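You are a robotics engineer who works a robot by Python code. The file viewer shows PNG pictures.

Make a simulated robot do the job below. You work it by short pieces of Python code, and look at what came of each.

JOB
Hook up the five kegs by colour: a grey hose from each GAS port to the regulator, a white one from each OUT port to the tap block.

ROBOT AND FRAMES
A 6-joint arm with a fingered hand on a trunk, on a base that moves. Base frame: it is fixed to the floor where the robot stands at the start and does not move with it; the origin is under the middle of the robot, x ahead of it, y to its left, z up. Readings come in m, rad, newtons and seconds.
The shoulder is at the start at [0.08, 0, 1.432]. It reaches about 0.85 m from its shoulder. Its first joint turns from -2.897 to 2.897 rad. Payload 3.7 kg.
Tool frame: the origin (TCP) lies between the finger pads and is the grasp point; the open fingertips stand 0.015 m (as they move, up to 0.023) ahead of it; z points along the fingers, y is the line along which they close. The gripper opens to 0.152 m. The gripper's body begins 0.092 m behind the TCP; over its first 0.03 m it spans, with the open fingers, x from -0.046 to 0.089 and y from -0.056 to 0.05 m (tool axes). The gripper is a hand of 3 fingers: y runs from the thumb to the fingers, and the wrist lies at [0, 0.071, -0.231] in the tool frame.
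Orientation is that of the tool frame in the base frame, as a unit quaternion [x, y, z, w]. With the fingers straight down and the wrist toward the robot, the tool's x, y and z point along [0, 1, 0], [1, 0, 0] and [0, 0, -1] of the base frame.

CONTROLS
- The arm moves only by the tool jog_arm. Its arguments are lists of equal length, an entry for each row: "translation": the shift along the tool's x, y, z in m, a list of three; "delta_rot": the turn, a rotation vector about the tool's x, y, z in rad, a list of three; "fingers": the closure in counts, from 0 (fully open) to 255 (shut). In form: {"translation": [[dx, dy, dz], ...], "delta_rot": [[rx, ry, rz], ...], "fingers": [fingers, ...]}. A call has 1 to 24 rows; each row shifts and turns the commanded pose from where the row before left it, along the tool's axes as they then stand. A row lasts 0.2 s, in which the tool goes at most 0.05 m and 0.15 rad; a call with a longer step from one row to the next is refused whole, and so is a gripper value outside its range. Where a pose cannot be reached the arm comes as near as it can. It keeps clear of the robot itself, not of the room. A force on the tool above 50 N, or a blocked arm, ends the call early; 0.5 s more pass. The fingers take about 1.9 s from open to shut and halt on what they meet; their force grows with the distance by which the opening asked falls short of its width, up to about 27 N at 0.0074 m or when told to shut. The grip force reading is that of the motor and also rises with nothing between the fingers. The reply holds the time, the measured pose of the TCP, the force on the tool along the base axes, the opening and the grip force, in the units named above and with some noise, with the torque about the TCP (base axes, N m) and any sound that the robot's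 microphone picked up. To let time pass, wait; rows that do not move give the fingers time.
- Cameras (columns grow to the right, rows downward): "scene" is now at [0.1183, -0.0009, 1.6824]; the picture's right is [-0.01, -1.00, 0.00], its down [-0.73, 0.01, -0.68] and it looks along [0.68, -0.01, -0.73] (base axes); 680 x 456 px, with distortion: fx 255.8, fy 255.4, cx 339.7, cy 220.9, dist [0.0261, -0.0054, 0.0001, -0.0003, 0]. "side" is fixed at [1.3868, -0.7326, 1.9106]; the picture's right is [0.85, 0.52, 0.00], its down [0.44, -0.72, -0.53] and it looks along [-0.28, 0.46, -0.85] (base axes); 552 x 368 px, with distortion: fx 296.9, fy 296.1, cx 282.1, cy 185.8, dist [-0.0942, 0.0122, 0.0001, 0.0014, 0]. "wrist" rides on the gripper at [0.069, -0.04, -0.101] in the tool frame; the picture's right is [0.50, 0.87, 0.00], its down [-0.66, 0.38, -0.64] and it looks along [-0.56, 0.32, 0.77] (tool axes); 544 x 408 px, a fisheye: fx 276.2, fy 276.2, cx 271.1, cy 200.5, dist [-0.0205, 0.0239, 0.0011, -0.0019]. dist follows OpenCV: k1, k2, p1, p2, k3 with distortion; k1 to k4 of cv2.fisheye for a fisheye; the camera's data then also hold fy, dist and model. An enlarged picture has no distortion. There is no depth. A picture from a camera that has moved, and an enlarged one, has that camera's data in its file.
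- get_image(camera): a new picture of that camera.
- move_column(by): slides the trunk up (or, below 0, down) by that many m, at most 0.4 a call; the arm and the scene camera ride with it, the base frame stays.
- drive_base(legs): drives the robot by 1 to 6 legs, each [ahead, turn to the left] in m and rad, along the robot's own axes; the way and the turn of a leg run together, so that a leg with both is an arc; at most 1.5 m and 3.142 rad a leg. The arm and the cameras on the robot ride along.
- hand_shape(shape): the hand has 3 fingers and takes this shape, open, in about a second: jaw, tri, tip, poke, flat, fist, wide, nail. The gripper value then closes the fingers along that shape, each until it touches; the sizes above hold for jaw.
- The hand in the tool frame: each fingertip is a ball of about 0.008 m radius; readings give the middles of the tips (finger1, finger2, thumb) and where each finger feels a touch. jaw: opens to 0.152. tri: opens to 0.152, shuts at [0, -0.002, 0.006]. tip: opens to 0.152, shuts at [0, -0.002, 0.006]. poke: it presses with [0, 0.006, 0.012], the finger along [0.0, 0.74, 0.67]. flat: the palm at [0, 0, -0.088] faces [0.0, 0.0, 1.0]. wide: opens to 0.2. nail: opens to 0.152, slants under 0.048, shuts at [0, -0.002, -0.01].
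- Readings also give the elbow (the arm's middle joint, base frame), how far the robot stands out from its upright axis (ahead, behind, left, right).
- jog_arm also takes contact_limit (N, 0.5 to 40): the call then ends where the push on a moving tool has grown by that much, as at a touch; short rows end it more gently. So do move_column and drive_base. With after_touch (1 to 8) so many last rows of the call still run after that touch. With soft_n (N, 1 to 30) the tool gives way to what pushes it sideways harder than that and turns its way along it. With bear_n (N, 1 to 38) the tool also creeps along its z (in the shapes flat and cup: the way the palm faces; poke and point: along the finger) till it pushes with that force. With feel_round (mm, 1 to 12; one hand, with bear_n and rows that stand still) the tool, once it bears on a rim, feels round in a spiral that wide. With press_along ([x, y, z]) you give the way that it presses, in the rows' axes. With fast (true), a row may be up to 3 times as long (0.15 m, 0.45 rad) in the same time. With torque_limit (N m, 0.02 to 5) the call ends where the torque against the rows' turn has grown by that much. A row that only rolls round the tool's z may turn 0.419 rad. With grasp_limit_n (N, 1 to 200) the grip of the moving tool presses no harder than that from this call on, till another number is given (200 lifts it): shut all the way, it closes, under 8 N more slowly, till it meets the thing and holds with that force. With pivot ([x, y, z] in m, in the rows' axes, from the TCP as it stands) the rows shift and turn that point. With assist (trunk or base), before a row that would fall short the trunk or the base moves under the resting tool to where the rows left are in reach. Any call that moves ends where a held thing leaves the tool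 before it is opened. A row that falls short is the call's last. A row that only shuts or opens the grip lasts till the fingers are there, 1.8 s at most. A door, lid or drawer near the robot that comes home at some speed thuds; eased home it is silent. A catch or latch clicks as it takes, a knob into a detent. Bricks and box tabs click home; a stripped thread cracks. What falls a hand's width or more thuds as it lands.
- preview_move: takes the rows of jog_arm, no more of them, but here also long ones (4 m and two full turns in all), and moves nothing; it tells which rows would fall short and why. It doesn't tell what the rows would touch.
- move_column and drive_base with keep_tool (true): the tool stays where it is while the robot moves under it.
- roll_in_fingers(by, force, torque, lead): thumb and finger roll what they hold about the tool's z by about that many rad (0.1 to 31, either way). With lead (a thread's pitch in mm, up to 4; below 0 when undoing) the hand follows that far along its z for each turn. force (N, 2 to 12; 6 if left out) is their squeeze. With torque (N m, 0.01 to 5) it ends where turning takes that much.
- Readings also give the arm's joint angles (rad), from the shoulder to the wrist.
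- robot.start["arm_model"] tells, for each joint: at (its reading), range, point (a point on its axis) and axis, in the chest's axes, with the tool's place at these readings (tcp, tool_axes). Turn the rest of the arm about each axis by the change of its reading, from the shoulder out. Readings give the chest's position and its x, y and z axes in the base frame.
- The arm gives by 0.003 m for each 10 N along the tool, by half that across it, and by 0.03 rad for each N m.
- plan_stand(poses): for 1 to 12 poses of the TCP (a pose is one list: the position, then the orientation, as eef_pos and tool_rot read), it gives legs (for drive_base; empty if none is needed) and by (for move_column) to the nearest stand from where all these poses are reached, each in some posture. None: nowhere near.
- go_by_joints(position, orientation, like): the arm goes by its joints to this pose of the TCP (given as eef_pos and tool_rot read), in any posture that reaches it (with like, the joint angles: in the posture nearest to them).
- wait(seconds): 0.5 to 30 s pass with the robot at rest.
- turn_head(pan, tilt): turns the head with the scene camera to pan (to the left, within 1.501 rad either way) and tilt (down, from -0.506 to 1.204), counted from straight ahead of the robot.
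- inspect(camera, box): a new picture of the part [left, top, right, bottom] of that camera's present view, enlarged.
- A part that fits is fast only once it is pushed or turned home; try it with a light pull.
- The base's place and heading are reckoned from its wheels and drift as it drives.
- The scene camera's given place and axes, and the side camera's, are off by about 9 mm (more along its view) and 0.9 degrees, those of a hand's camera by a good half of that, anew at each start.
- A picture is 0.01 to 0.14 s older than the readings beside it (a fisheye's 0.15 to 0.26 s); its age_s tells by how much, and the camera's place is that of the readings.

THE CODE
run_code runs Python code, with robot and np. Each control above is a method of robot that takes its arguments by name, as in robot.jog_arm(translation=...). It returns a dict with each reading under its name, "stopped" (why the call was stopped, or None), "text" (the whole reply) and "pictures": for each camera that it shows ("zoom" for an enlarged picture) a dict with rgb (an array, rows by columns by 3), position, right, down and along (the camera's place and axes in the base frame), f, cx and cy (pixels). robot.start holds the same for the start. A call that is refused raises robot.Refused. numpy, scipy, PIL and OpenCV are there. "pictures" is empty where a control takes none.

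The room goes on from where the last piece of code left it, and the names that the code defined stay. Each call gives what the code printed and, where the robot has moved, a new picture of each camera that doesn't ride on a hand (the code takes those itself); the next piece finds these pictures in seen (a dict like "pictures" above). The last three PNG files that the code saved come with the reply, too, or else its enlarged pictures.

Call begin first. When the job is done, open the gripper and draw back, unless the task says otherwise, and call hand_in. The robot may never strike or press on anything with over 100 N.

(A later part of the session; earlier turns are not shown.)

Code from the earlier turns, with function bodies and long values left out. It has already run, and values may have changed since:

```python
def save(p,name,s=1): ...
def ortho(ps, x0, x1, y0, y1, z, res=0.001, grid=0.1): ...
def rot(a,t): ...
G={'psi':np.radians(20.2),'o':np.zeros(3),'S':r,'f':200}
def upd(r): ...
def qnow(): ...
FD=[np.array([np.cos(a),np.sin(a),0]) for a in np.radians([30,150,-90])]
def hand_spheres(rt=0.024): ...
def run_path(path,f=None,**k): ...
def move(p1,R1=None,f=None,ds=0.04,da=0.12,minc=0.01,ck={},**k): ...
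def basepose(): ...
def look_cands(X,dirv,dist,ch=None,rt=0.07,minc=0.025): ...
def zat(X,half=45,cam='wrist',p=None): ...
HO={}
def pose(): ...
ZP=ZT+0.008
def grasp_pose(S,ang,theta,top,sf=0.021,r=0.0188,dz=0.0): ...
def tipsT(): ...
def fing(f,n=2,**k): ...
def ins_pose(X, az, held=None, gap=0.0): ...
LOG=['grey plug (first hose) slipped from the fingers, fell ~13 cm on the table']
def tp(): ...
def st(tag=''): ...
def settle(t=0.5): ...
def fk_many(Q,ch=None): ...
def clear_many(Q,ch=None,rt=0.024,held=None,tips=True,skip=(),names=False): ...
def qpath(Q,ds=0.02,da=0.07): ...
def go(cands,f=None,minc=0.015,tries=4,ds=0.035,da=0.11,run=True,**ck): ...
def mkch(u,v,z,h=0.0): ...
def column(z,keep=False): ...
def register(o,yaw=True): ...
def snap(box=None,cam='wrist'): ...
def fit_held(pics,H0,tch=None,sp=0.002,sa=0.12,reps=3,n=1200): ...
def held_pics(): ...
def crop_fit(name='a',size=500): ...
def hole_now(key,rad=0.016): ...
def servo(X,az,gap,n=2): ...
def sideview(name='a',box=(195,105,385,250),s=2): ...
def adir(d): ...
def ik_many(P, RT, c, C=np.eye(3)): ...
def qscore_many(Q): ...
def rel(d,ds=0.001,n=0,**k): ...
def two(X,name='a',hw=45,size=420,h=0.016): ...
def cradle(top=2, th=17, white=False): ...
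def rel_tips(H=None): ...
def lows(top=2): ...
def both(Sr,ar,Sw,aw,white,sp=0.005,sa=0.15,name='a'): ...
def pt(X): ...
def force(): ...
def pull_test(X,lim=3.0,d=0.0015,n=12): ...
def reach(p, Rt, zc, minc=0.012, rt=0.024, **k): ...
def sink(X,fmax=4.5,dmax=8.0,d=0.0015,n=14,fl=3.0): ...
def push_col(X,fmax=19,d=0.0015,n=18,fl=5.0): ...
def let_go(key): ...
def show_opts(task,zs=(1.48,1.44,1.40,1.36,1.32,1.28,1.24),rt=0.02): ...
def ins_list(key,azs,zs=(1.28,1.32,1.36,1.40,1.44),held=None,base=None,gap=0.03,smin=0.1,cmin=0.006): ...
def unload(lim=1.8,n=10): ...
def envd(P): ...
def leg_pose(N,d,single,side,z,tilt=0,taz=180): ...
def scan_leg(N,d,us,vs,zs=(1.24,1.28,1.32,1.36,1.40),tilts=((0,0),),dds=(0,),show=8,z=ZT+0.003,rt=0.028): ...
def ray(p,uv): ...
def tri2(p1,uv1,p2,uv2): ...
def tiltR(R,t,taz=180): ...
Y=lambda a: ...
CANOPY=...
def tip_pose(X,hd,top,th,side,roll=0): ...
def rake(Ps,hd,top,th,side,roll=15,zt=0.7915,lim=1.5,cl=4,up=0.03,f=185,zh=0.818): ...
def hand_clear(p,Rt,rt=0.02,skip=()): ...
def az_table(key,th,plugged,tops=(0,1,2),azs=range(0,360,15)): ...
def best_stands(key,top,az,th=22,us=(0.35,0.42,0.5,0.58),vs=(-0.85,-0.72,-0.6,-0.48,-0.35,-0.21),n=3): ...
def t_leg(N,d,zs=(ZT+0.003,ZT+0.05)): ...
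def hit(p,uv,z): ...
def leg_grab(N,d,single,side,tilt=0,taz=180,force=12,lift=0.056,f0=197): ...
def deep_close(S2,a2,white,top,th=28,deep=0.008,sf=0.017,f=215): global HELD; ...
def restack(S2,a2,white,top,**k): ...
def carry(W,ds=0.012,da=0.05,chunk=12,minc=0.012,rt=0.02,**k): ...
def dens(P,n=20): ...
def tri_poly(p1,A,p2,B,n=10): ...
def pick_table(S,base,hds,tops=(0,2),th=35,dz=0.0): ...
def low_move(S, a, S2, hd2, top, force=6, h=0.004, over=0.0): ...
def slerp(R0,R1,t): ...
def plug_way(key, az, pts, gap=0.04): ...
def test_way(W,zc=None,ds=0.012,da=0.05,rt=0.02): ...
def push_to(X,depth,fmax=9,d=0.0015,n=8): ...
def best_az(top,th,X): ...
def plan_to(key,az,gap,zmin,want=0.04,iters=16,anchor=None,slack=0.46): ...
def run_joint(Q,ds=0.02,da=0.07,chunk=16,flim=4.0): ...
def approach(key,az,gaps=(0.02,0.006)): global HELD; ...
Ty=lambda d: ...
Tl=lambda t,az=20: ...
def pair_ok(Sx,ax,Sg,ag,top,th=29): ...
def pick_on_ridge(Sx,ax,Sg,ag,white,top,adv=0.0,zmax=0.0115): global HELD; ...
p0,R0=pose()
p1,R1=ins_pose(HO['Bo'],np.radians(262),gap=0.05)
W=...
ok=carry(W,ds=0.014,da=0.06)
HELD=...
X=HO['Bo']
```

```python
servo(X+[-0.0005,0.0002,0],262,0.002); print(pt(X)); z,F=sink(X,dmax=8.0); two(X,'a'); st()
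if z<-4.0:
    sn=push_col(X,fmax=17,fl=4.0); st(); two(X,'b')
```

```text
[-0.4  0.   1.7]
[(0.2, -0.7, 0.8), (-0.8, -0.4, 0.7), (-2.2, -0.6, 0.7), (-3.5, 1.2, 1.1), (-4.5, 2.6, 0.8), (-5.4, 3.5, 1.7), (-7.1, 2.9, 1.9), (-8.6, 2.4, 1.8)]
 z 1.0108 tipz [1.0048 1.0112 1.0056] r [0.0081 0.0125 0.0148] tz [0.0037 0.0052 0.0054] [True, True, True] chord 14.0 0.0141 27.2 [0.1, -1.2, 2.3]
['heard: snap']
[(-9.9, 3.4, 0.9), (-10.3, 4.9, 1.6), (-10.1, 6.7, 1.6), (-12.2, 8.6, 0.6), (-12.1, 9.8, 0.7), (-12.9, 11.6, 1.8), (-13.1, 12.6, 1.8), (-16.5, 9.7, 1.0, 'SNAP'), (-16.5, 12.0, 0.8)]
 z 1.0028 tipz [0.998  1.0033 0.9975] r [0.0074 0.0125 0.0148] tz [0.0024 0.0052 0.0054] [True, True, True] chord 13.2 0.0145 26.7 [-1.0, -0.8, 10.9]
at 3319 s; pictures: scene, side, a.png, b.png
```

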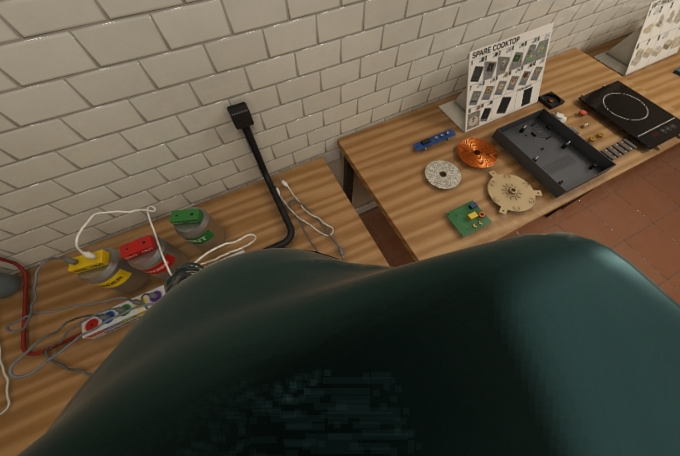

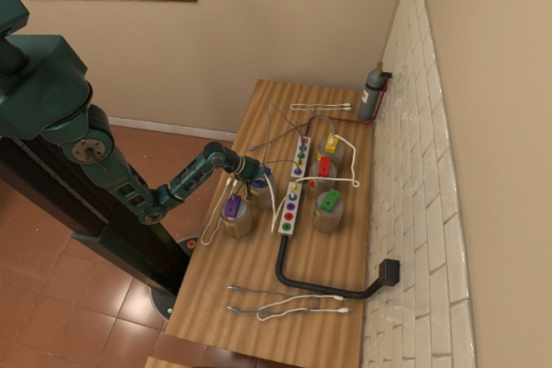

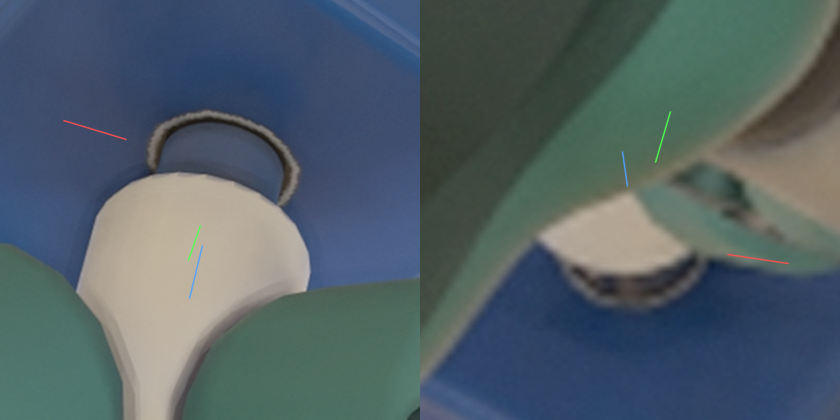

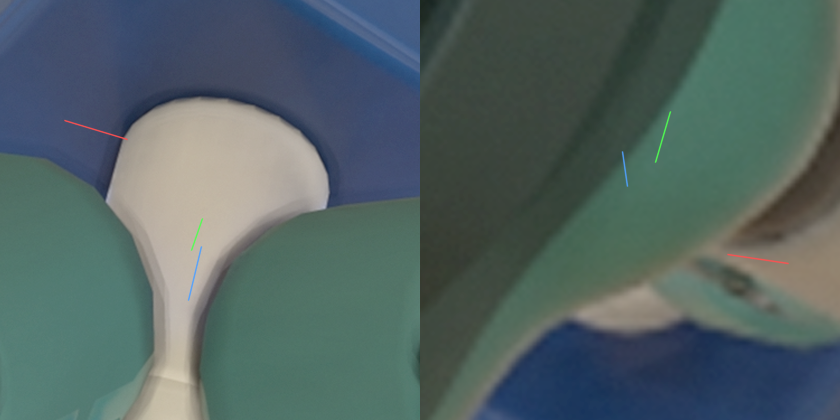

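```python
pull_test(X,lim=1.0,n=14); let_go('Bo'); save(snap(),'a')
column(1.48); r=rel([0,-0.02,0.02],0.006,contact_limit=3); settle(); st(); save(snap(),'b'); sideview('c',(215,135,365,305),1); print(qnow().round(2))
```

```text
pull [(-16.5, 10.3), (-15.7, 8.0), (-15.4, 4.2), (-16.4, 3.6), (-16.3, -0.7), (-16.4, -2.4)]
214 z 1.0068 tipz [0.9943 1.0096 1.0002] r [0.0203 0.0208 0.0209] tz [0.0059 0.0062 0.0061] [False, False, False] chord None 0.0255 0.0 [0.1, -0.2, 0.0]
off z 1.0436 tipz [1.0297 1.0482 1.0368] r [0.025  0.0246 0.0253] tz [0.0056 0.0061 0.0063] [False, False, False] chord None 0.0336 0.1 [0.2, 0.3, 1.1]
 z 1.0809 tipz [1.0669 1.0855 1.074 ] r [0.025  0.0246 0.0253] tz [0.0056 0.0061 0.0063] [False, False, False] chord None 0.0336 0.2 [-0.5, -0.8, 0.2]
[-0.63 -0.    2.34 -0.26 -1.61 -2.19]
at 3336 s; pictures: scene, side, a.png, b.png, c.png
```

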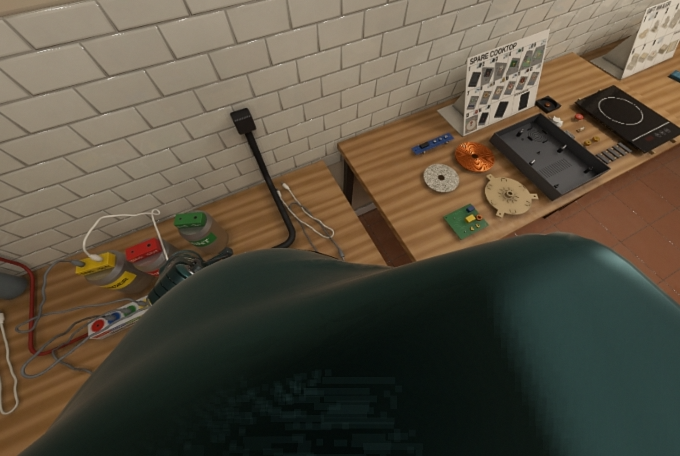

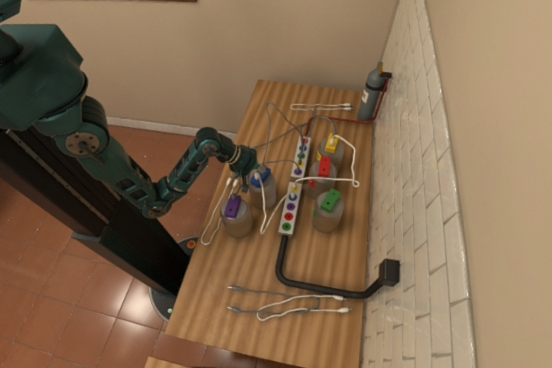

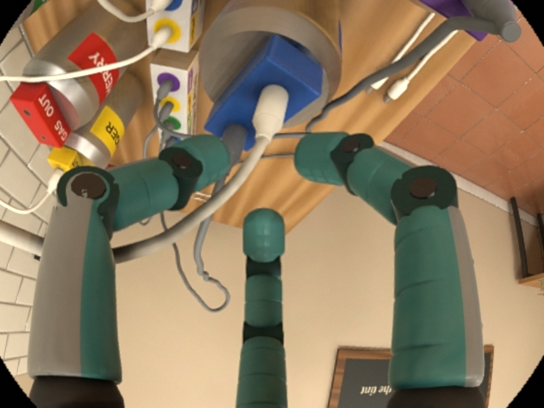

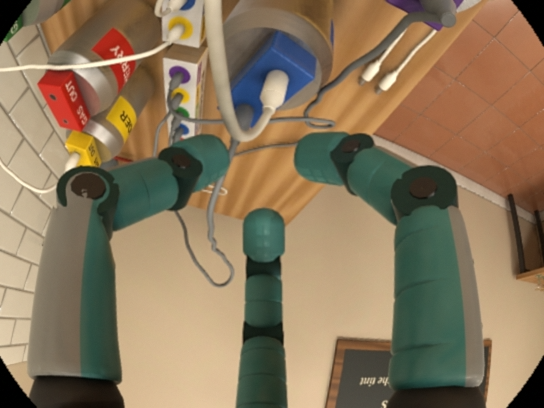

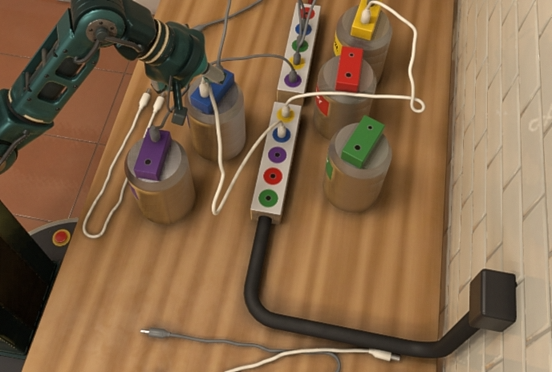

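```python
G['canopy']=True; CANOPY['cW3']=((0.83,-0.82,0.86),(0.96,-0.57,1.07))
p,Rt=pose(); move(p+[0.0,-0.02,0.05],rot(np.array([0,1.,0]),np.radians(-12))@Rt,minc=-0.08,ds=0.015,contact_limit=4)
c=look_cands(np.array([1.05,-0.95,ZP]),(0.25,-0.1,-1),0.36); fing(200); Q=go(c,rt=0.03,run=False,zmin=1.15); print(fk_many(Q)[0][::50].round(2),Q[:,1].min().round(2)); run_path(qpath(Q,0.03,0.1)); fing(0); settle()
w=snap(); G['sv']=w; save(ortho([w],0.76,1.32,-1.18,-0.78,ZP,0.0007,0.05),'a'); save(w,'b'); sideview('c',(215,135,365,305),1)
```

```text
[[ 0.83 -0.63  1.13]
 [ 0.89 -0.64  1.16]
 [ 0.94 -0.67  1.19]
 [ 0.98 -0.71  1.21]
 [ 1.   -0.77  1.21]
 [ 1.01 -0.82  1.19]
 [ 1.02 -0.86  1.16]
 [ 1.02 -0.9   1.09]] -0.06
at 3348 s; pictures: scene, side, a.png, b.png, c.png
```

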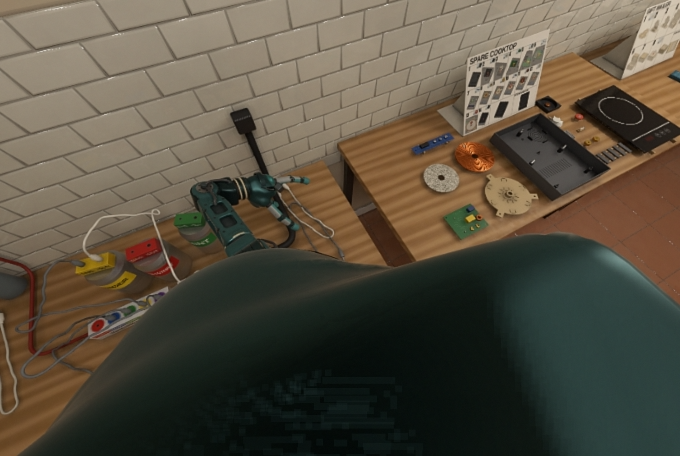

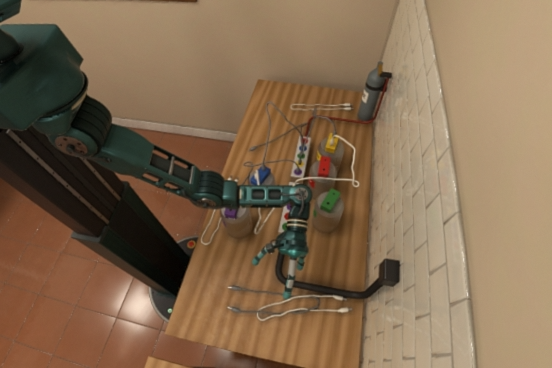

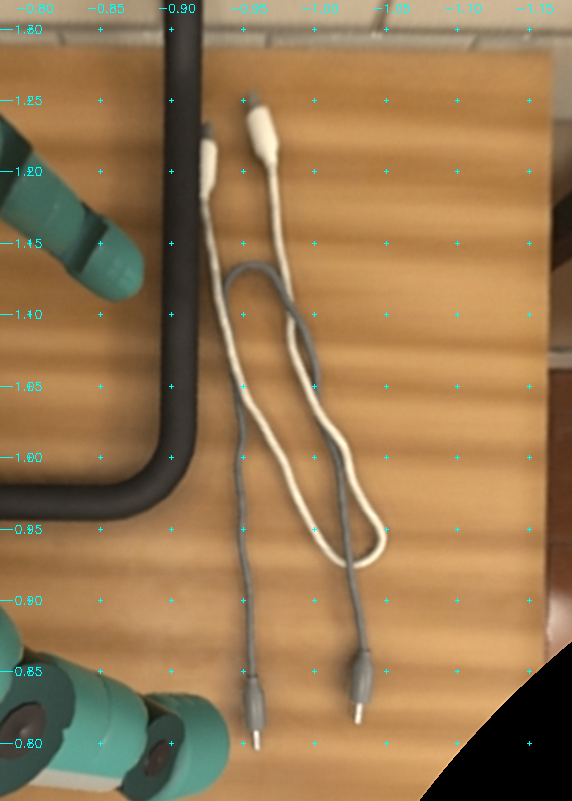

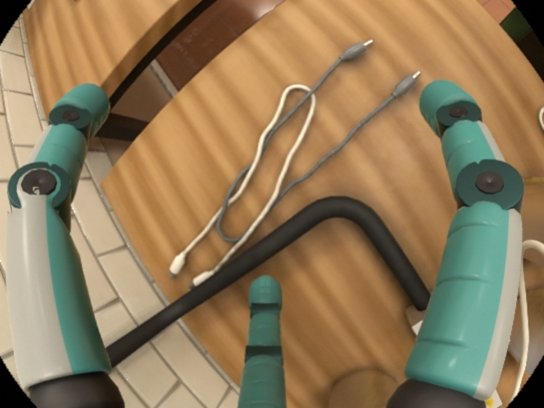

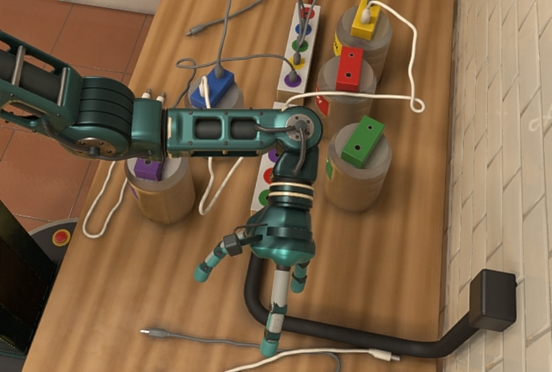

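```python
G['canopy']=False
for S in [(1.22,-0.985),(1.21,-1.035)]:
    print(S); pick_table(S,(0.575,-0.84),(320,335,350,5,20),th=33)
G['target']='tapP'
ins_list('tapP',range(100,140,8),zs=(1.40,1.44,1.48),held=cradle(2,16,True),base=(0.575,-0.84),cmin=0.001); G['target']=None
save(zat(np.array([1.22,-0.945,ZP]),30),'a')
```

```text
(1.22, -0.985)
top 0 320:- 335:0.14@1.36 350:0.38@1.32 5:0.38@1.28 20:0.26@1.28
top 2 320:- 335:- 350:- 5:0.37@1.28 20:0.37@1.16
(1.21, -1.035)
top 0 320:0.38@1.36 335:0.38@1.36 350:0.38@1.32 5:0.35@1.28 20:0.13@1.24
top 2 320:0.14@1.28 335:0.07@1.32 350:0.20@1.32 5:0.38@1.28 20:0.37@1.16
108 (0.5, 1.48, (0.0021, 'kegR', 'cam'), [-0.64, 0.31, 1.16, 0.41, -1.35, 1.83])
108 (0.4, 1.44, (0.0021, 'kegR', 'cam'), [-0.64, 0.29, 1.34, 0.4, -1.5, 1.9])
116 (0.49, 1.48, (0.0109, 'kegR', 'cam'), [-0.64, 0.31, 1.16, 0.42, -1.4, 1.7])
116 (0.35, 1.44, (0.0109, 'kegR', 'cam'), [-0.64, 0.29, 1.34, 0.41, -1.55, 1.77])
124 (0.43, 1.48, (0.0143, 'kegB', 'palm'), [-0.64, 0.31, 1.16, 0.42, -1.46, 1.58])
124 (0.29, 1.44, (0.0143, 'kegB', 'palm'), [-0.64, 0.29, 1.34, 0.42, -1.61, 1.64])
132 (0.38, 1.48, (0.0069, 'kegB', 'tb'), [-0.64, 0.31, 1.16, 0.42, -1.52, 1.45])
132 (0.24, 1.44, (0.0069, 'kegB', 'tb'), [-0.64, 0.29, 1.34, 0.42, -1.67, 1.52])
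at 3348 s; pictures: a.png
```

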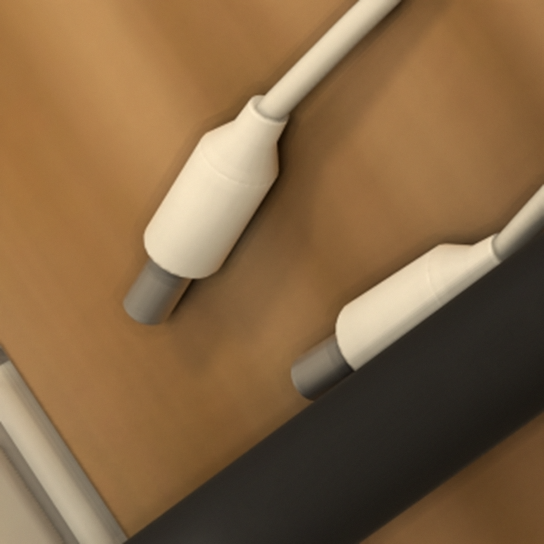

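```python
fing(200); r=upd(robot.drive_base(legs=[[0.10,0]])); print(r['stopped'],basepose().round(3))
G['top']=0; G['canopy']=True
p,Rt=grasp_pose(np.array([1.225,-0.965,ZP]),np.radians(352),np.radians(50),0,sf=0.02)
reach(p+[0,0,0.06],Rt,1.33,zmin=1.1); fing(100); settle(); print(qnow().round(2)); G['canopy']=False
w=snap(); save(ortho([w],1.05,1.30,-1.08,-0.86,ZP,0.0004,0.05),'a'); save(w,'b')
```

```text
None [ 0.574 -0.842  0.024]
posture [[0.4, 0.5, 1.24, 0.64, -1.6, 0.66]]
[ 0.4   0.5   1.24  0.64 -1.6   0.67]
at 3366 s; pictures: scene, side, a.png, b.png
```

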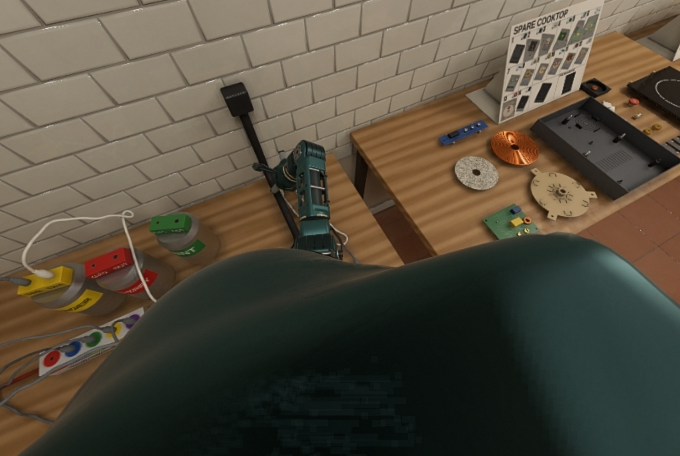

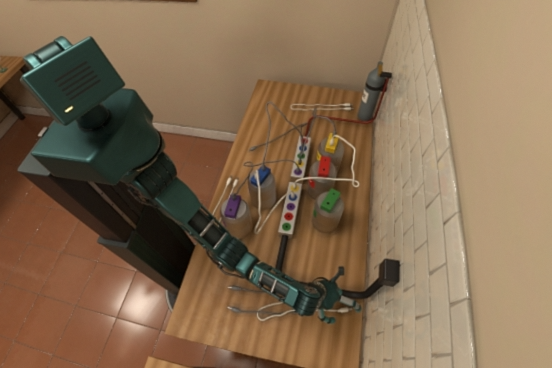

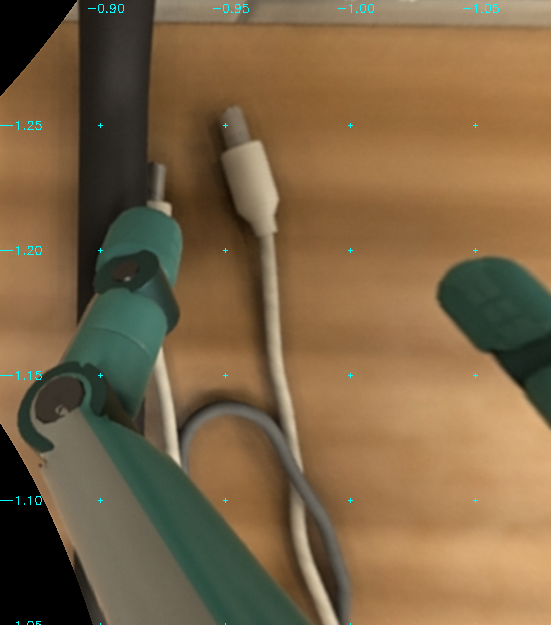

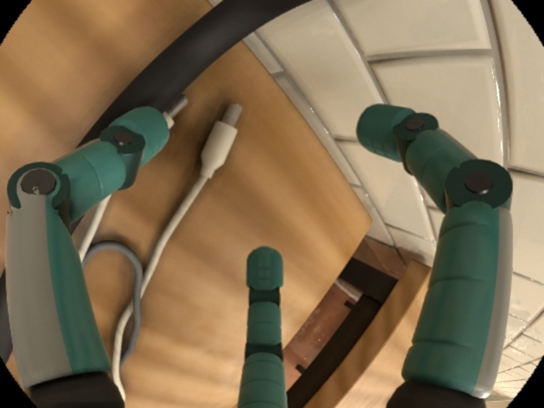

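```python
ok=rake([(1.218,-0.942),(1.216,-0.98),(1.205,-1.03)],350,0,64,-1,roll=34,zh=0.825,up=0.04)
fing(100); w=snap(); save(ortho([w],1.0,1.30,-1.12,-0.86,ZP,0.0005,0.05),'a'); sideview('b',(235,270,375,335),1)
```

```text
Traceback (most recent call last):
  File "code452", line 1, in <module>
    ok=rake([(1.218,-0.942),(1.216,-0.98),(1.205,-1.03)],350,0,64,-1,roll=34,zh=0.825,up=0.04)
  File "code288", line 7, in rake
    move(p,Rt,minc=-0.001,ds=0.012,da=0.06,ck={'rt':0.03,'tips':False}); settle(); e=np.array([X[0],X[1],0])-tipsT()[i]*[1,1,0]
    ~~~~^^^^^^^^^^^^^^^^^^^^^^^^^^^^^^^^^^^^^^^^^^^^^^^^^^^^^^^^^^^^^^^
  File "code9", line 90, in move
    if qs is None or wv[0]<minc: raise Exception('path bad %s'%(wv,))
                                 ^^^^^^^^^^^^^^^^^^^^^^^^^^^^^^^^^^^^
Exception: path bad ('reach', 8)
at 3367 s; pictures: scene, side
```

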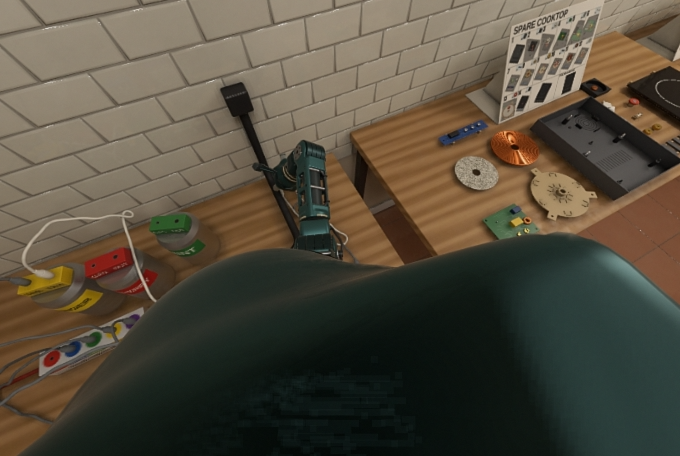

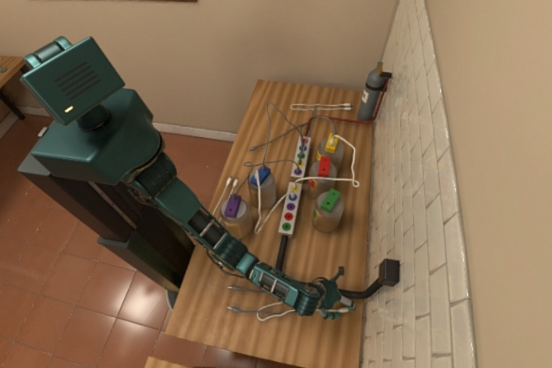

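```python
def rake_scan(Ps,hds,top,ths,sides,rolls,zs,show=8,zt=0.7915,base=None):
    b=basepose() if base is None else base; out=[]; H=hand_spheres(0.029); T0=np.array([d*0.029+[0,0,0.006] for d in FD])
    for hd in hds:
      for th in ths:
        for side in sides:
          for roll in rolls:
            _,Rt=grasp_pose(np.zeros(3),np.radians(hd),np.radians(th),top); Rt=rot(adir(hd),np.radians(-side*roll))@Rt; T=T0@Rt.T; l=adir(hd+90); i=max(lows(top),key=lambda i:side*(T[i]@l))
            D=dens(Ps,3); P=np.array([[*x,zt] for x in D])-T[i]; P=np.vstack([P,P[:1]+[0,0,0.03]]); kn=Rt@(H[6*i+1,:3]-H[6*i,:3])
            W=P[:-1,None]+(H[:,:3]@Rt.T)[None]; keep=[j for j in range(len(H)) if j!=6*i]; Dd=envd(W[:,keep].reshape(-1,3)); cl=min((Dd[k].reshape(len(W),-1)-H[keep,3]).min() for k in Dd)
            if cl<0.003: continue
            for zc in zs:
                Q=ik_many(P,np.array([Rt]*len(P)),np.array([b[0],b[1],zc])); s=qscore_many(Q).min()
                if s>0.08 and np.abs(np.diff(Q[:-1],axis=0)).max()<0.5:
                    c=clear_many(Q,mkch(b[0],b[1],zc),rt=0.029,tips=False).min()
                    if c>0.002: out.append((round(float(min(s,0.3)+min(cl,0.012)*20+kn[2]*15),2),hd,th,side,roll,zc,round(float(s),2),round(float(cl),3),(kn*1000).round().tolist(),Q[0].round(1).tolist()))
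    out.sort(reverse=True)
    for o in out[:show]: print(o)
    return out
o=rake_scan([(1.218,-0.942),(1.216,-0.98),(1.205,-1.03)],(335,350,5,20),0,(45,55,65),(1,-1),(20,32),(1.24,1.28,1.32)); print()
o=rake_scan([(1.075,-0.9275),(1.085,-0.965),(1.15,-0.96),(1.19,-0.955),(1.20,-0.975)],(335,350,5,20),0,(45,55,65),(1,-1),(20,32),(1.24,1.28,1.32))
```

```text
(0.58, 20, 55, 1, 20, 1.28, 0.2, 0.011, [-25.0, 10.0, 10.0], [0.3, 0.6, 1.1, 0.3, -1.7, 0.2])
(0.55, 20, 55, 1, 20, 1.32, 0.17, 0.011, [-25.0, 10.0, 10.0], [0.3, 0.7, 0.9, 0.3, -1.6, 0.2])
(0.54, 20, 65, 1, 20, 1.28, 0.16, 0.01, [-22.0, 12.0, 13.0], [0.2, 0.8, 0.9, 0.2, -1.7, 0.4])
(0.54, 20, 55, 1, 32, 1.32, 0.39, 0.007, [-25.0, 11.0, 6.0], [0.2, 0.5, 1.1, 0.1, -1.5, 0.3])
(0.53, 20, 45, 1, 20, 1.28, 0.28, 0.008, [-26.0, 8.0, 7.0], [0.3, 0.5, 1.2, 0.4, -1.6, 0.1])
(0.5, 20, 45, 1, 20, 1.32, 0.24, 0.008, [-26.0, 8.0, 7.0], [0.3, 0.6, 1.0, 0.4, -1.5, 0.0])
(0.49, 20, 55, 1, 32, 1.28, 0.25, 0.007, [-25.0, 11.0, 6.0], [0.2, 0.5, 1.2, 0.1, -1.7, 0.3])
(0.44, 20, 45, 1, 32, 1.32, 0.43, 0.005, [-27.0, 9.0, 3.0], [0.3, 0.4, 1.2, 0.2, -1.4, 0.1])

(0.4, 20, 45, 1, 32, 1.32, 0.29, 0.003, [-27.0, 9.0, 3.0], [0.3, 0.0, 1.8, 0.3, -1.6, 0.1])
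(0.37, 20, 45, 1, 20, 1.32, 0.16, 0.006, [-26.0, 8.0, 7.0], [0.4, 0.1, 1.7, 0.4, -1.7, 0.0])
(0.26, 20, 45, 1, 32, 1.28, 0.15, 0.003, [-27.0, 9.0, 3.0], [0.3, 0.0, 1.9, 0.3, -1.8, 0.1])
at 3367 s; pictures: none, as the robot has not moved
```

```python
PA=[(1.218,-0.943),(1.216,-0.98),(1.205,-1.03)]; PB=[(1.075,-0.9275),(1.085,-0.965),(1.15,-0.96),(1.19,-0.955),(1.20,-0.975)]
for top in (0,2):
    print('top',top); o=rake_scan(PA,(30,40,50),top,(45,55),(1,),(20,30),(1.24,1.28,1.32,1.36),show=4); print()
    o=rake_scan(PB,(30,40,50),top,(40,48,55),(1,),(20,30),(1.28,1.32,1.36),show=4); print()
```

```text
top 0
(0.57, 30, 55, 1, 30, 1.32, 0.31, 0.008, [-27.0, 6.0, 7.0], [0.2, 0.6, 1.0, 0.2, -1.5, 0.0])
(0.55, 30, 55, 1, 20, 1.28, 0.17, 0.011, [-26.0, 5.0, 10.0], [0.3, 0.7, 1.0, 0.3, -1.7, 0.0])
(0.5, 40, 55, 1, 30, 1.32, 0.24, 0.008, [-27.0, 2.0, 7.0], [0.3, 0.6, 1.0, 0.2, -1.5, -0.2])
(0.5, 30, 45, 1, 20, 1.28, 0.24, 0.008, [-27.0, 3.0, 7.0], [0.4, 0.6, 1.1, 0.4, -1.7, -0.1])

(0.52, 30, 55, 1, 30, 1.36, 0.25, 0.008, [-27.0, 6.0, 7.0], [0.3, 0.1, 1.6, 0.2, -1.6, 0.0])
(0.49, 30, 48, 1, 30, 1.36, 0.32, 0.006, [-28.0, 4.0, 5.0], [0.4, 0.1, 1.6, 0.3, -1.6, -0.1])
(0.48, 40, 55, 1, 30, 1.36, 0.22, 0.008, [-27.0, 2.0, 7.0], [0.3, 0.1, 1.6, 0.2, -1.7, -0.2])
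(0.42, 40, 48, 1, 30, 1.36, 0.23, 0.006, [-28.0, -0.0, 5.0], [0.4, 0.1, 1.5, 0.3, -1.6, -0.4])

top 2
(0.68, 40, 55, 1, 20, 1.24, 0.4, 0.011, [-26.0, 1.0, 10.0], [0.4, 0.5, 1.2, 1.2, -1.1, 1.5])
(0.68, 30, 55, 1, 20, 1.28, 0.41, 0.011, [-26.0, 5.0, 10.0], [0.4, 0.4, 1.2, 1.2, -0.9, 1.5])
(0.68, 30, 55, 1, 20, 1.24, 0.53, 0.011, [-26.0, 5.0, 10.0], [0.4, 0.4, 1.4, 1.1, -0.9, 1.7])
(0.63, 40, 55, 1, 20, 1.28, 0.25, 0.011, [-26.0, 1.0, 10.0], [0.4, 0.5, 1.1, 1.3, -1.1, 1.3])

(0.68, 40, 55, 1, 20, 1.28, 0.44, 0.011, [-26.0, 1.0, 10.0], [0.6, 0.1, 1.7, 1.3, -1.3, 1.5])
(0.68, 30, 55, 1, 20, 1.32, 0.41, 0.011, [-26.0, 5.0, 10.0], [0.5, -0.0, 1.6, 1.3, -1.0, 1.4])
(0.68, 30, 55, 1, 20, 1.28, 0.55, 0.011, [-26.0, 5.0, 10.0], [0.5, -0.0, 1.8, 1.2, -1.1, 1.6])
(0.66, 50, 55, 1, 20, 1.28, 0.28, 0.011, [-26.0, -4.0, 10.0], [0.6, 0.1, 1.6, 1.3, -1.5, 1.4])
at 3367 s; pictures: none, as the robot has not moved
```

```python
G['top']=2; fing(185); p,Rt,i=tip_pose([1.218,-0.943,0.86],35,2,55,1,20)
reach(p,Rt,1.28,rt=0.03)
ok=rake(PA,35,2,55,1,roll=20,zh=0.822,up=0.05)
fing(100); w=snap(); save(ortho([w],1.0,1.30,-1.12,-0.86,ZP,0.0005,0.05),'a'); sideview('b',(235,270,375,335),1)
```

```text
posture [[0.46, 0.43, 1.41, 1.12, -1.07, 1.67]]
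down z 0.8116 tipz [0.8079 0.7909 0.8229] r [0.0281 0.0288 0.0289] tz [0.0059 0.0057 0.0057] [False, False, False] chord None 0.0417 0.1 [0.3, -0.4, -0.3]
pushed z 0.8108 tipz [0.8071 0.7901 0.8221] r [0.0281 0.0288 0.0289] tz [0.0059 0.0057 0.0057] [False, False, False] chord None 0.0417 0.0 [-0.2, 0.2, -0.8]
at 3387 s; pictures: scene, side, a.png, b.png
```

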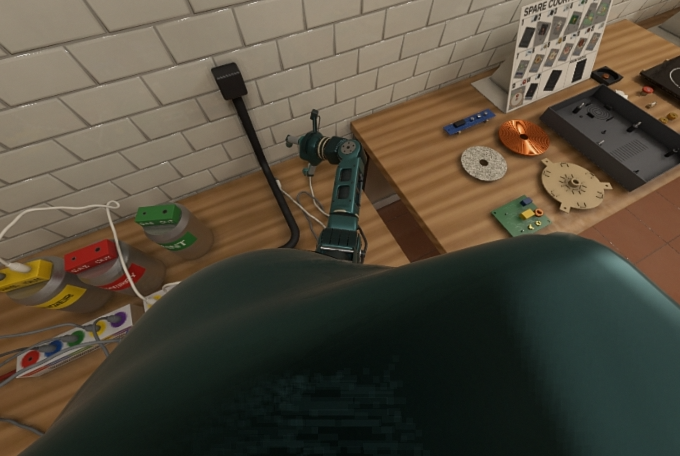

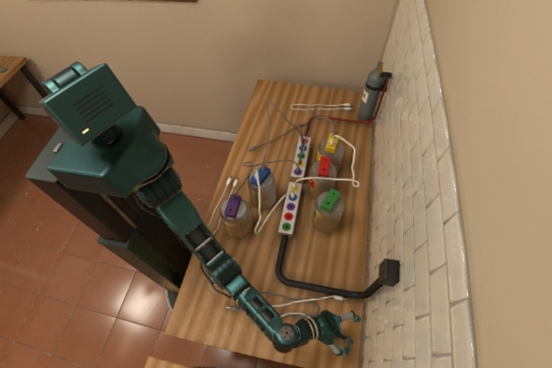

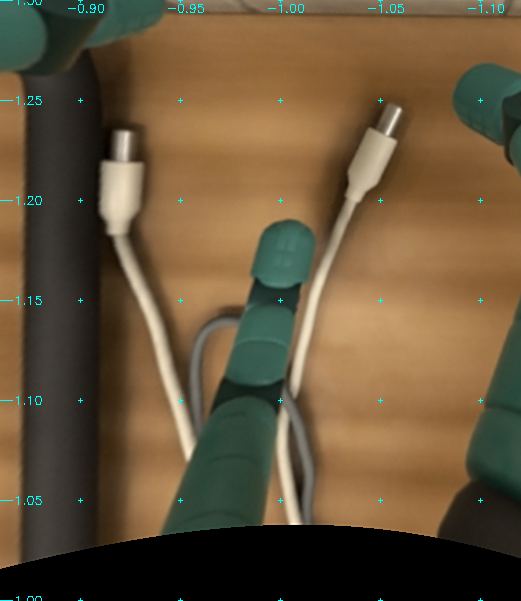

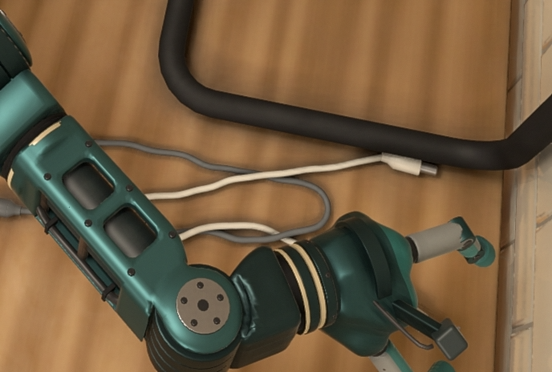

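```python
ok=rake([(1.125,-0.9275),(1.145,-0.945),(1.168,-0.957),(1.182,-0.968)],35,2,55,1,roll=20,zh=0.822,up=0.05)
fing(100); w=snap(); save(ortho([w],1.0,1.30,-1.12,-0.86,ZP,0.0005,0.05),'a'); sideview('b',(235,270,375,335),1)
```

```text
down z 0.8256 tipz [0.8229 0.8045 0.8367] r [0.029  0.0296 0.0295] tz [0.0055 0.0056 0.0064] [False, True, False] chord None 0.0407 0.0 [-0.3, -1.1, 0.3]
HIGH
at 3396 s; pictures: scene, side, a.png, b.png
```

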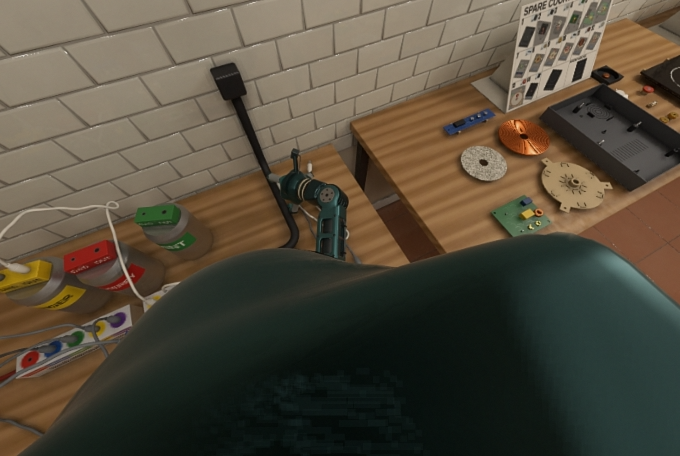

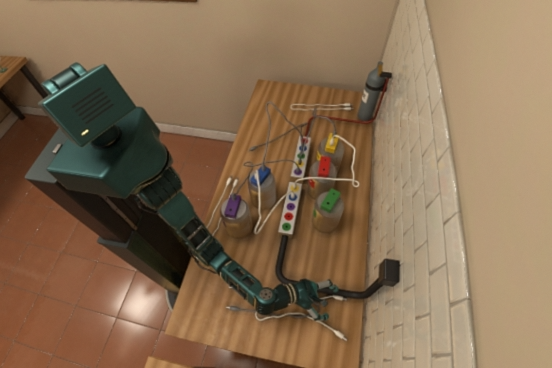

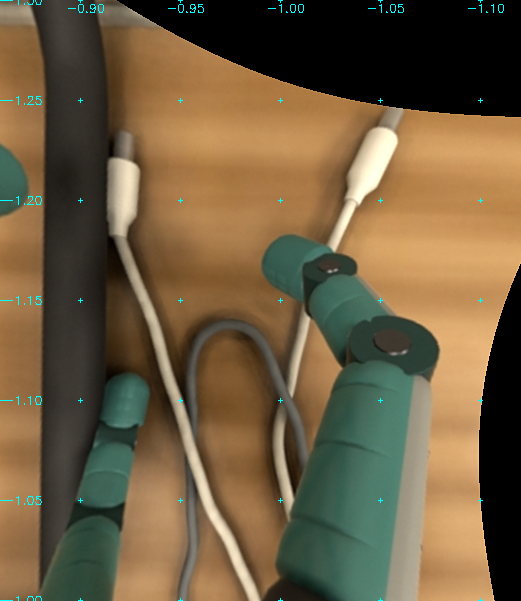

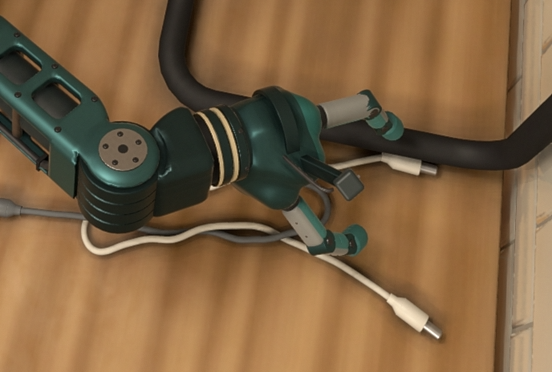

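```python
st(); print(tipsT().round(3), tp())
rel([0,0,0.02],0.005); fing(185); st()
ok=rake([(1.088,-0.9335),(1.10,-0.947),(1.135,-0.95),(1.168,-0.957),(1.182,-0.968)],42,2,55,1,roll=20,zh=0.822,up=0.05)
if not ok: rel([0,0,0.04],0.008)
fing(100); w=snap(); save(ortho([w],1.0,1.30,-1.12,-0.86,ZP,0.0005,0.05),'a'); sideview('b',(235,270,375,335),1)
```

```text
z 0.8279 tipz [0.8254 0.7898 0.8522] r [0.0539 0.0595 0.0541] tz [0.0062 0.005  0.0058] [False, True, False] chord None 0.0934 0.0 [5.9, -10.4, 1.3]
[[ 1.161 -0.997  0.825]
 [ 1.105 -0.925  0.79 ]
 [ 1.179 -0.909  0.852]] [None, [-0.066, 0.0295, -0.0155], None]
 z 0.8463 tipz [0.8421 0.826  0.8574] r [0.0293 0.0291 0.0288] tz [0.0063 0.0052 0.0056] [False, False, False] chord None 0.0409 0.0 [0.0, 0.1, -0.1]
down z 0.8117 tipz [0.8082 0.7915 0.8227] r [0.0311 0.0291 0.0288] tz [0.0057 0.0052 0.0056] [False, False, False] chord None 0.0408 0.1 [0.3, 0.0, -1.0]
pushed z 0.8116 tipz [0.8081 0.7896 0.8226] r [0.0311 0.0293 0.0288] tz [0.0057 0.0069 0.0056] [False, False, False] chord None 0.0412 0.1 [0.1, 0.3, 0.3]
at 3415 s; pictures: scene, side, a.png, b.png
```

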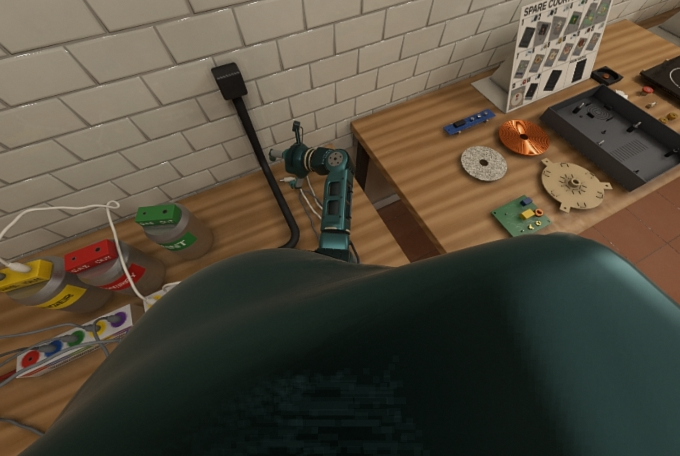

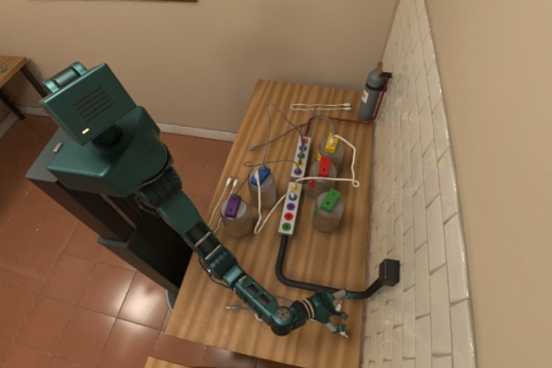

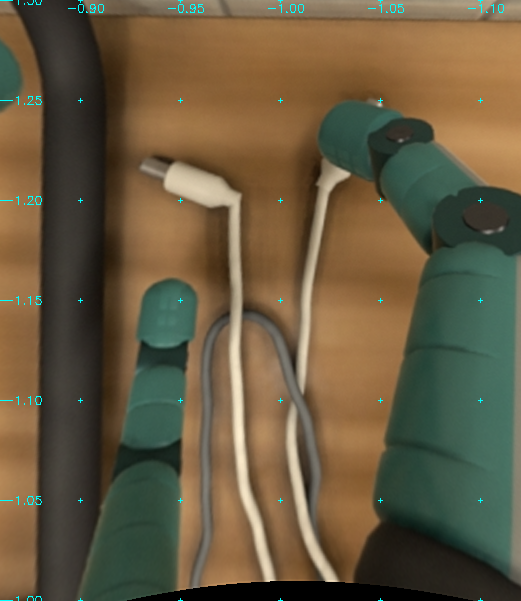

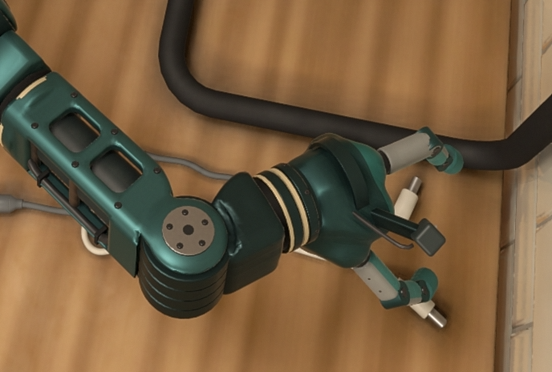

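```python
LOG.append('an opening finger pressed the fixed black hose with ~12 N')
rel([-0.02,-0.035,0.03],0.012); fing(0); settle()
w=snap(); save(ortho([w],1.05,1.30,-1.12,-0.88,ZP,0.0004,0.05),'a'); save(w,'b')
```

```text
at 3418 s; pictures: scene, side, a.png, b.png
```

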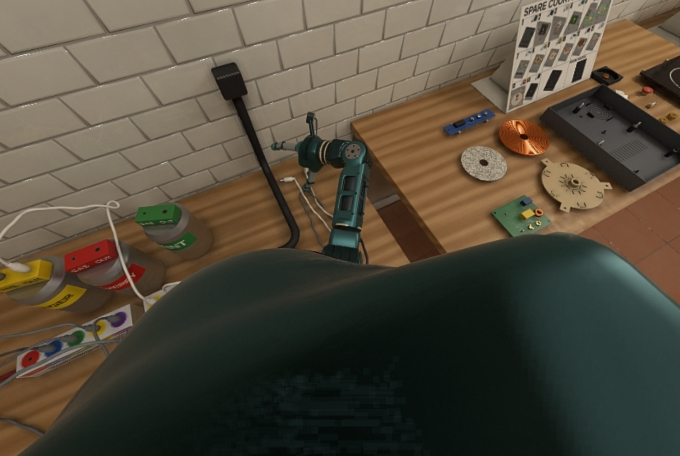

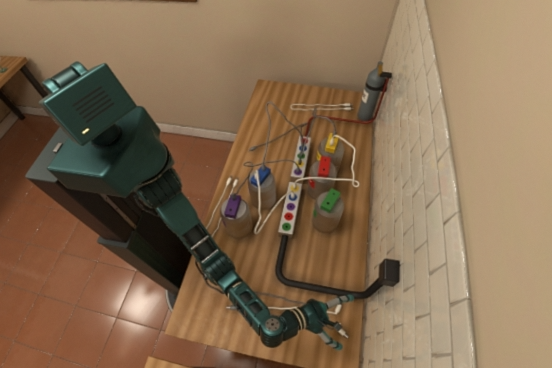

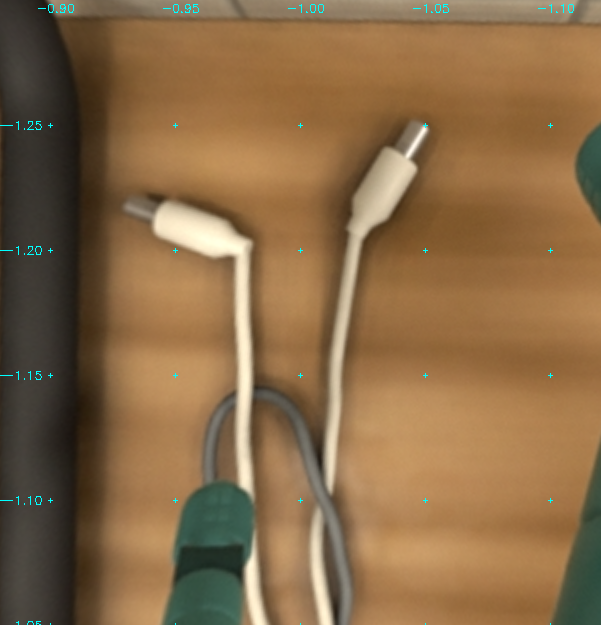

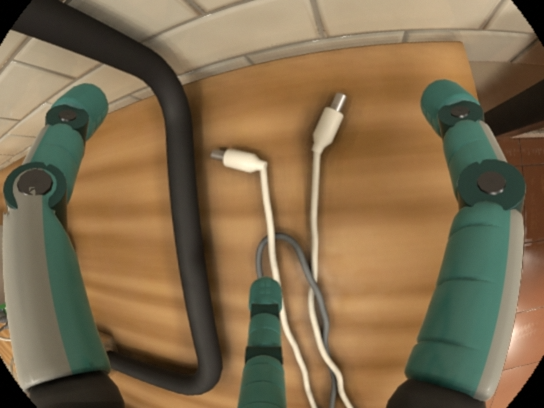

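```python
ok=rake([(1.228,-1.008),(1.213,-1.036)],35,2,55,1,roll=22,zh=0.822,up=0.03)
if not ok: rel([0,0,0.03],0.008)
C=np.array([1.201,-0.978]); Ps=[tuple(C+r_*adir(t)[:2]) for t,r_ in ((104,0.034),(80,0.038),(55,0.042),(30,0.044),(8,0.044),(-10,0.044))]
ok=rake(Ps,40,2,55,1,roll=24,zh=0.822,up=0.04)
if not ok: rel([0,0,0.04],0.008)
rel([-0.02,-0.02,0.03],0.012); fing(0); settle()
w=snap(); save(ortho([w],1.05,1.30,-1.12,-0.88,ZP,0.0004,0.05),'a')
```

```text
down z 0.8132 tipz [0.8107 0.7918 0.8247] r [0.0292 0.0285 0.0301] tz [0.0057 0.0061 0.0059] [False, False, False] chord None 0.0425 0.1 [0.7, -0.7, -0.3]
pushed z 0.813 tipz [0.8105 0.7917 0.8246] r [0.0292 0.0285 0.0301] tz [0.0057 0.0061 0.0059] [False, False, False] chord None 0.0425 0.0 [0.1, -0.1, 0.2]
down z 0.8138 tipz [0.8122 0.7919 0.8251] r [0.0292 0.0285 0.0301] tz [0.0057 0.0061 0.0059] [False, False, False] chord None 0.0425 0.0 [-0.7, -0.3, 0.6]
pushed z 0.8135 tipz [0.8119 0.7916 0.8249] r [0.0292 0.0285 0.0301] tz [0.0057 0.0061 0.0059] [False, False, False] chord None 0.0425 0.0 [-0.9, 0.2, 0.9]
at 3447 s; pictures: scene, side, a.png
```

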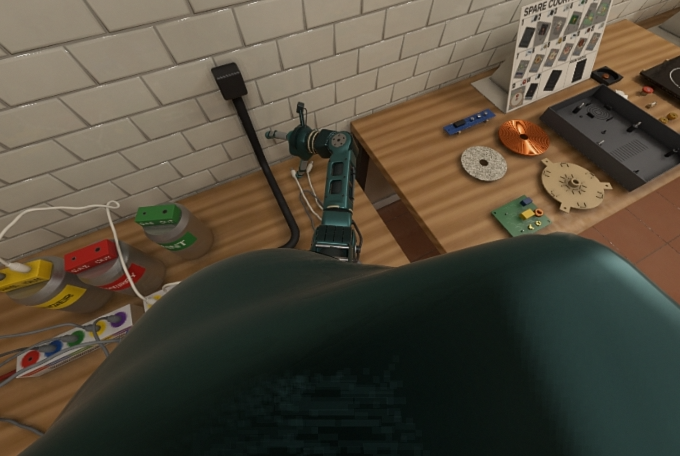

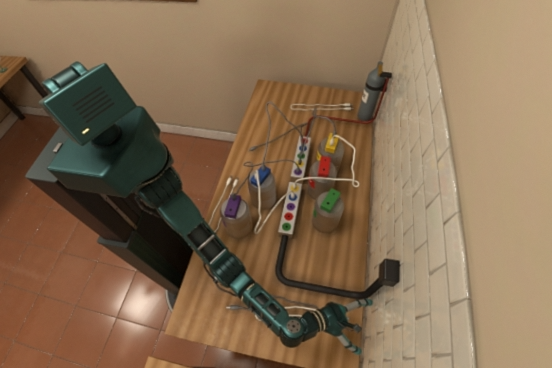

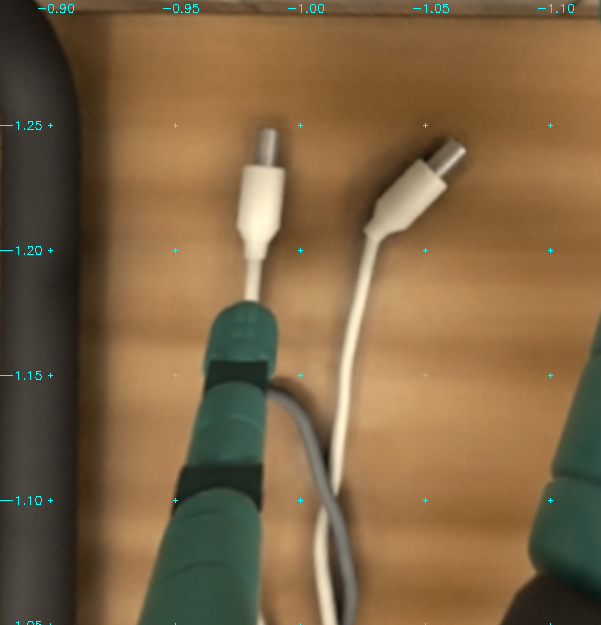

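```python
Sx=np.array([1.233,-0.986,ZP]); ax=adir(353); Sg=np.array([1.231,-1.053,ZP]); ag=adir(313)
for top in (0,2):
    p,Rt=grasp_pose(Sx,np.radians(353),np.radians(35),top); p2,R2=grasp_pose(Sg,np.radians(313),np.radians(29),top,dz=0.0076); print('top',top)
    show_opts([(top,[(p,Rt),(p2,R2)])],zs=(1.38,1.36,1.34,1.32,1.30,1.28))
```

```text
top 0
0 1.38 0.11 (0.0095, 'table', 'f2m') [ 0.48  0.53  0.61  0.9  -1.03 -0.02] [ 0.29  0.45  0.71  0.58 -0.37  0.81]
0 1.36 0.25 (0.0095, 'table', 'f2m') [ 0.48  0.47  0.81  0.84 -1.12  0.1 ] [ 0.29  0.39  0.89  0.45 -0.48  0.96]
0 1.34 0.35 (0.0095, 'table', 'f2m') [ 0.48  0.43  0.95  0.8  -1.19  0.18] [ 0.29  0.36  1.02  0.38 -0.57  1.04]
0 1.32 0.43 (0.0095, 'table', 'f2m') [ 0.48  0.41  1.07  0.78 -1.26  0.25] [ 0.29  0.34  1.13  0.33 -0.66  1.09]
0 1.3 0.5 (0.0095, 'table', 'f2m') [ 0.48  0.4   1.17  0.76 -1.32  0.32] [ 0.29  0.33  1.23  0.3  -0.74  1.14]
0 1.28 0.56 (0.0095, 'table', 'f2m') [ 0.48  0.39  1.25  0.75 -1.38  0.37] [ 0.29  0.32  1.32  0.28 -0.82  1.17]
top 2
2 1.3 0.1 (-0.0113, 'black', 'wrist') [ 0.37  0.21  1.11  2.56 -0.4   0.57] [ 0.09  0.48  0.6  -2.22 -1.   -0.8 ]
2 1.28 0.13 (-0.0113, 'black', 'wrist') [ 0.37  0.19  1.22  2.41 -0.33  0.72] [ 0.09  0.41  0.81 -2.14 -0.92 -0.94]
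at 3447 s; pictures: none, as the robot has not moved
```

```python
G['top']=0; fing(203)
p,Rt=grasp_pose((Sx+Sg)/2,np.radians(345),np.radians(38),0,sf=0.02)
reach(p+[0,0,0.05],Rt,1.32); fing(90); settle()
Sx,ax,Sg,ag=both(Sx,ax,Sg,ag,True); save(snap(),'b')
```

```text
posture [[0.49, 0.42, 1.28, 0.69, -1.37, 0.54]]
target [ 1.2329 -0.9856  0.7876] -3.4 0.694 twin [ 1.2303 -1.052   0.789 ] -44.1 0.745
at 3456 s; pictures: scene, side, a.png, b.png
```

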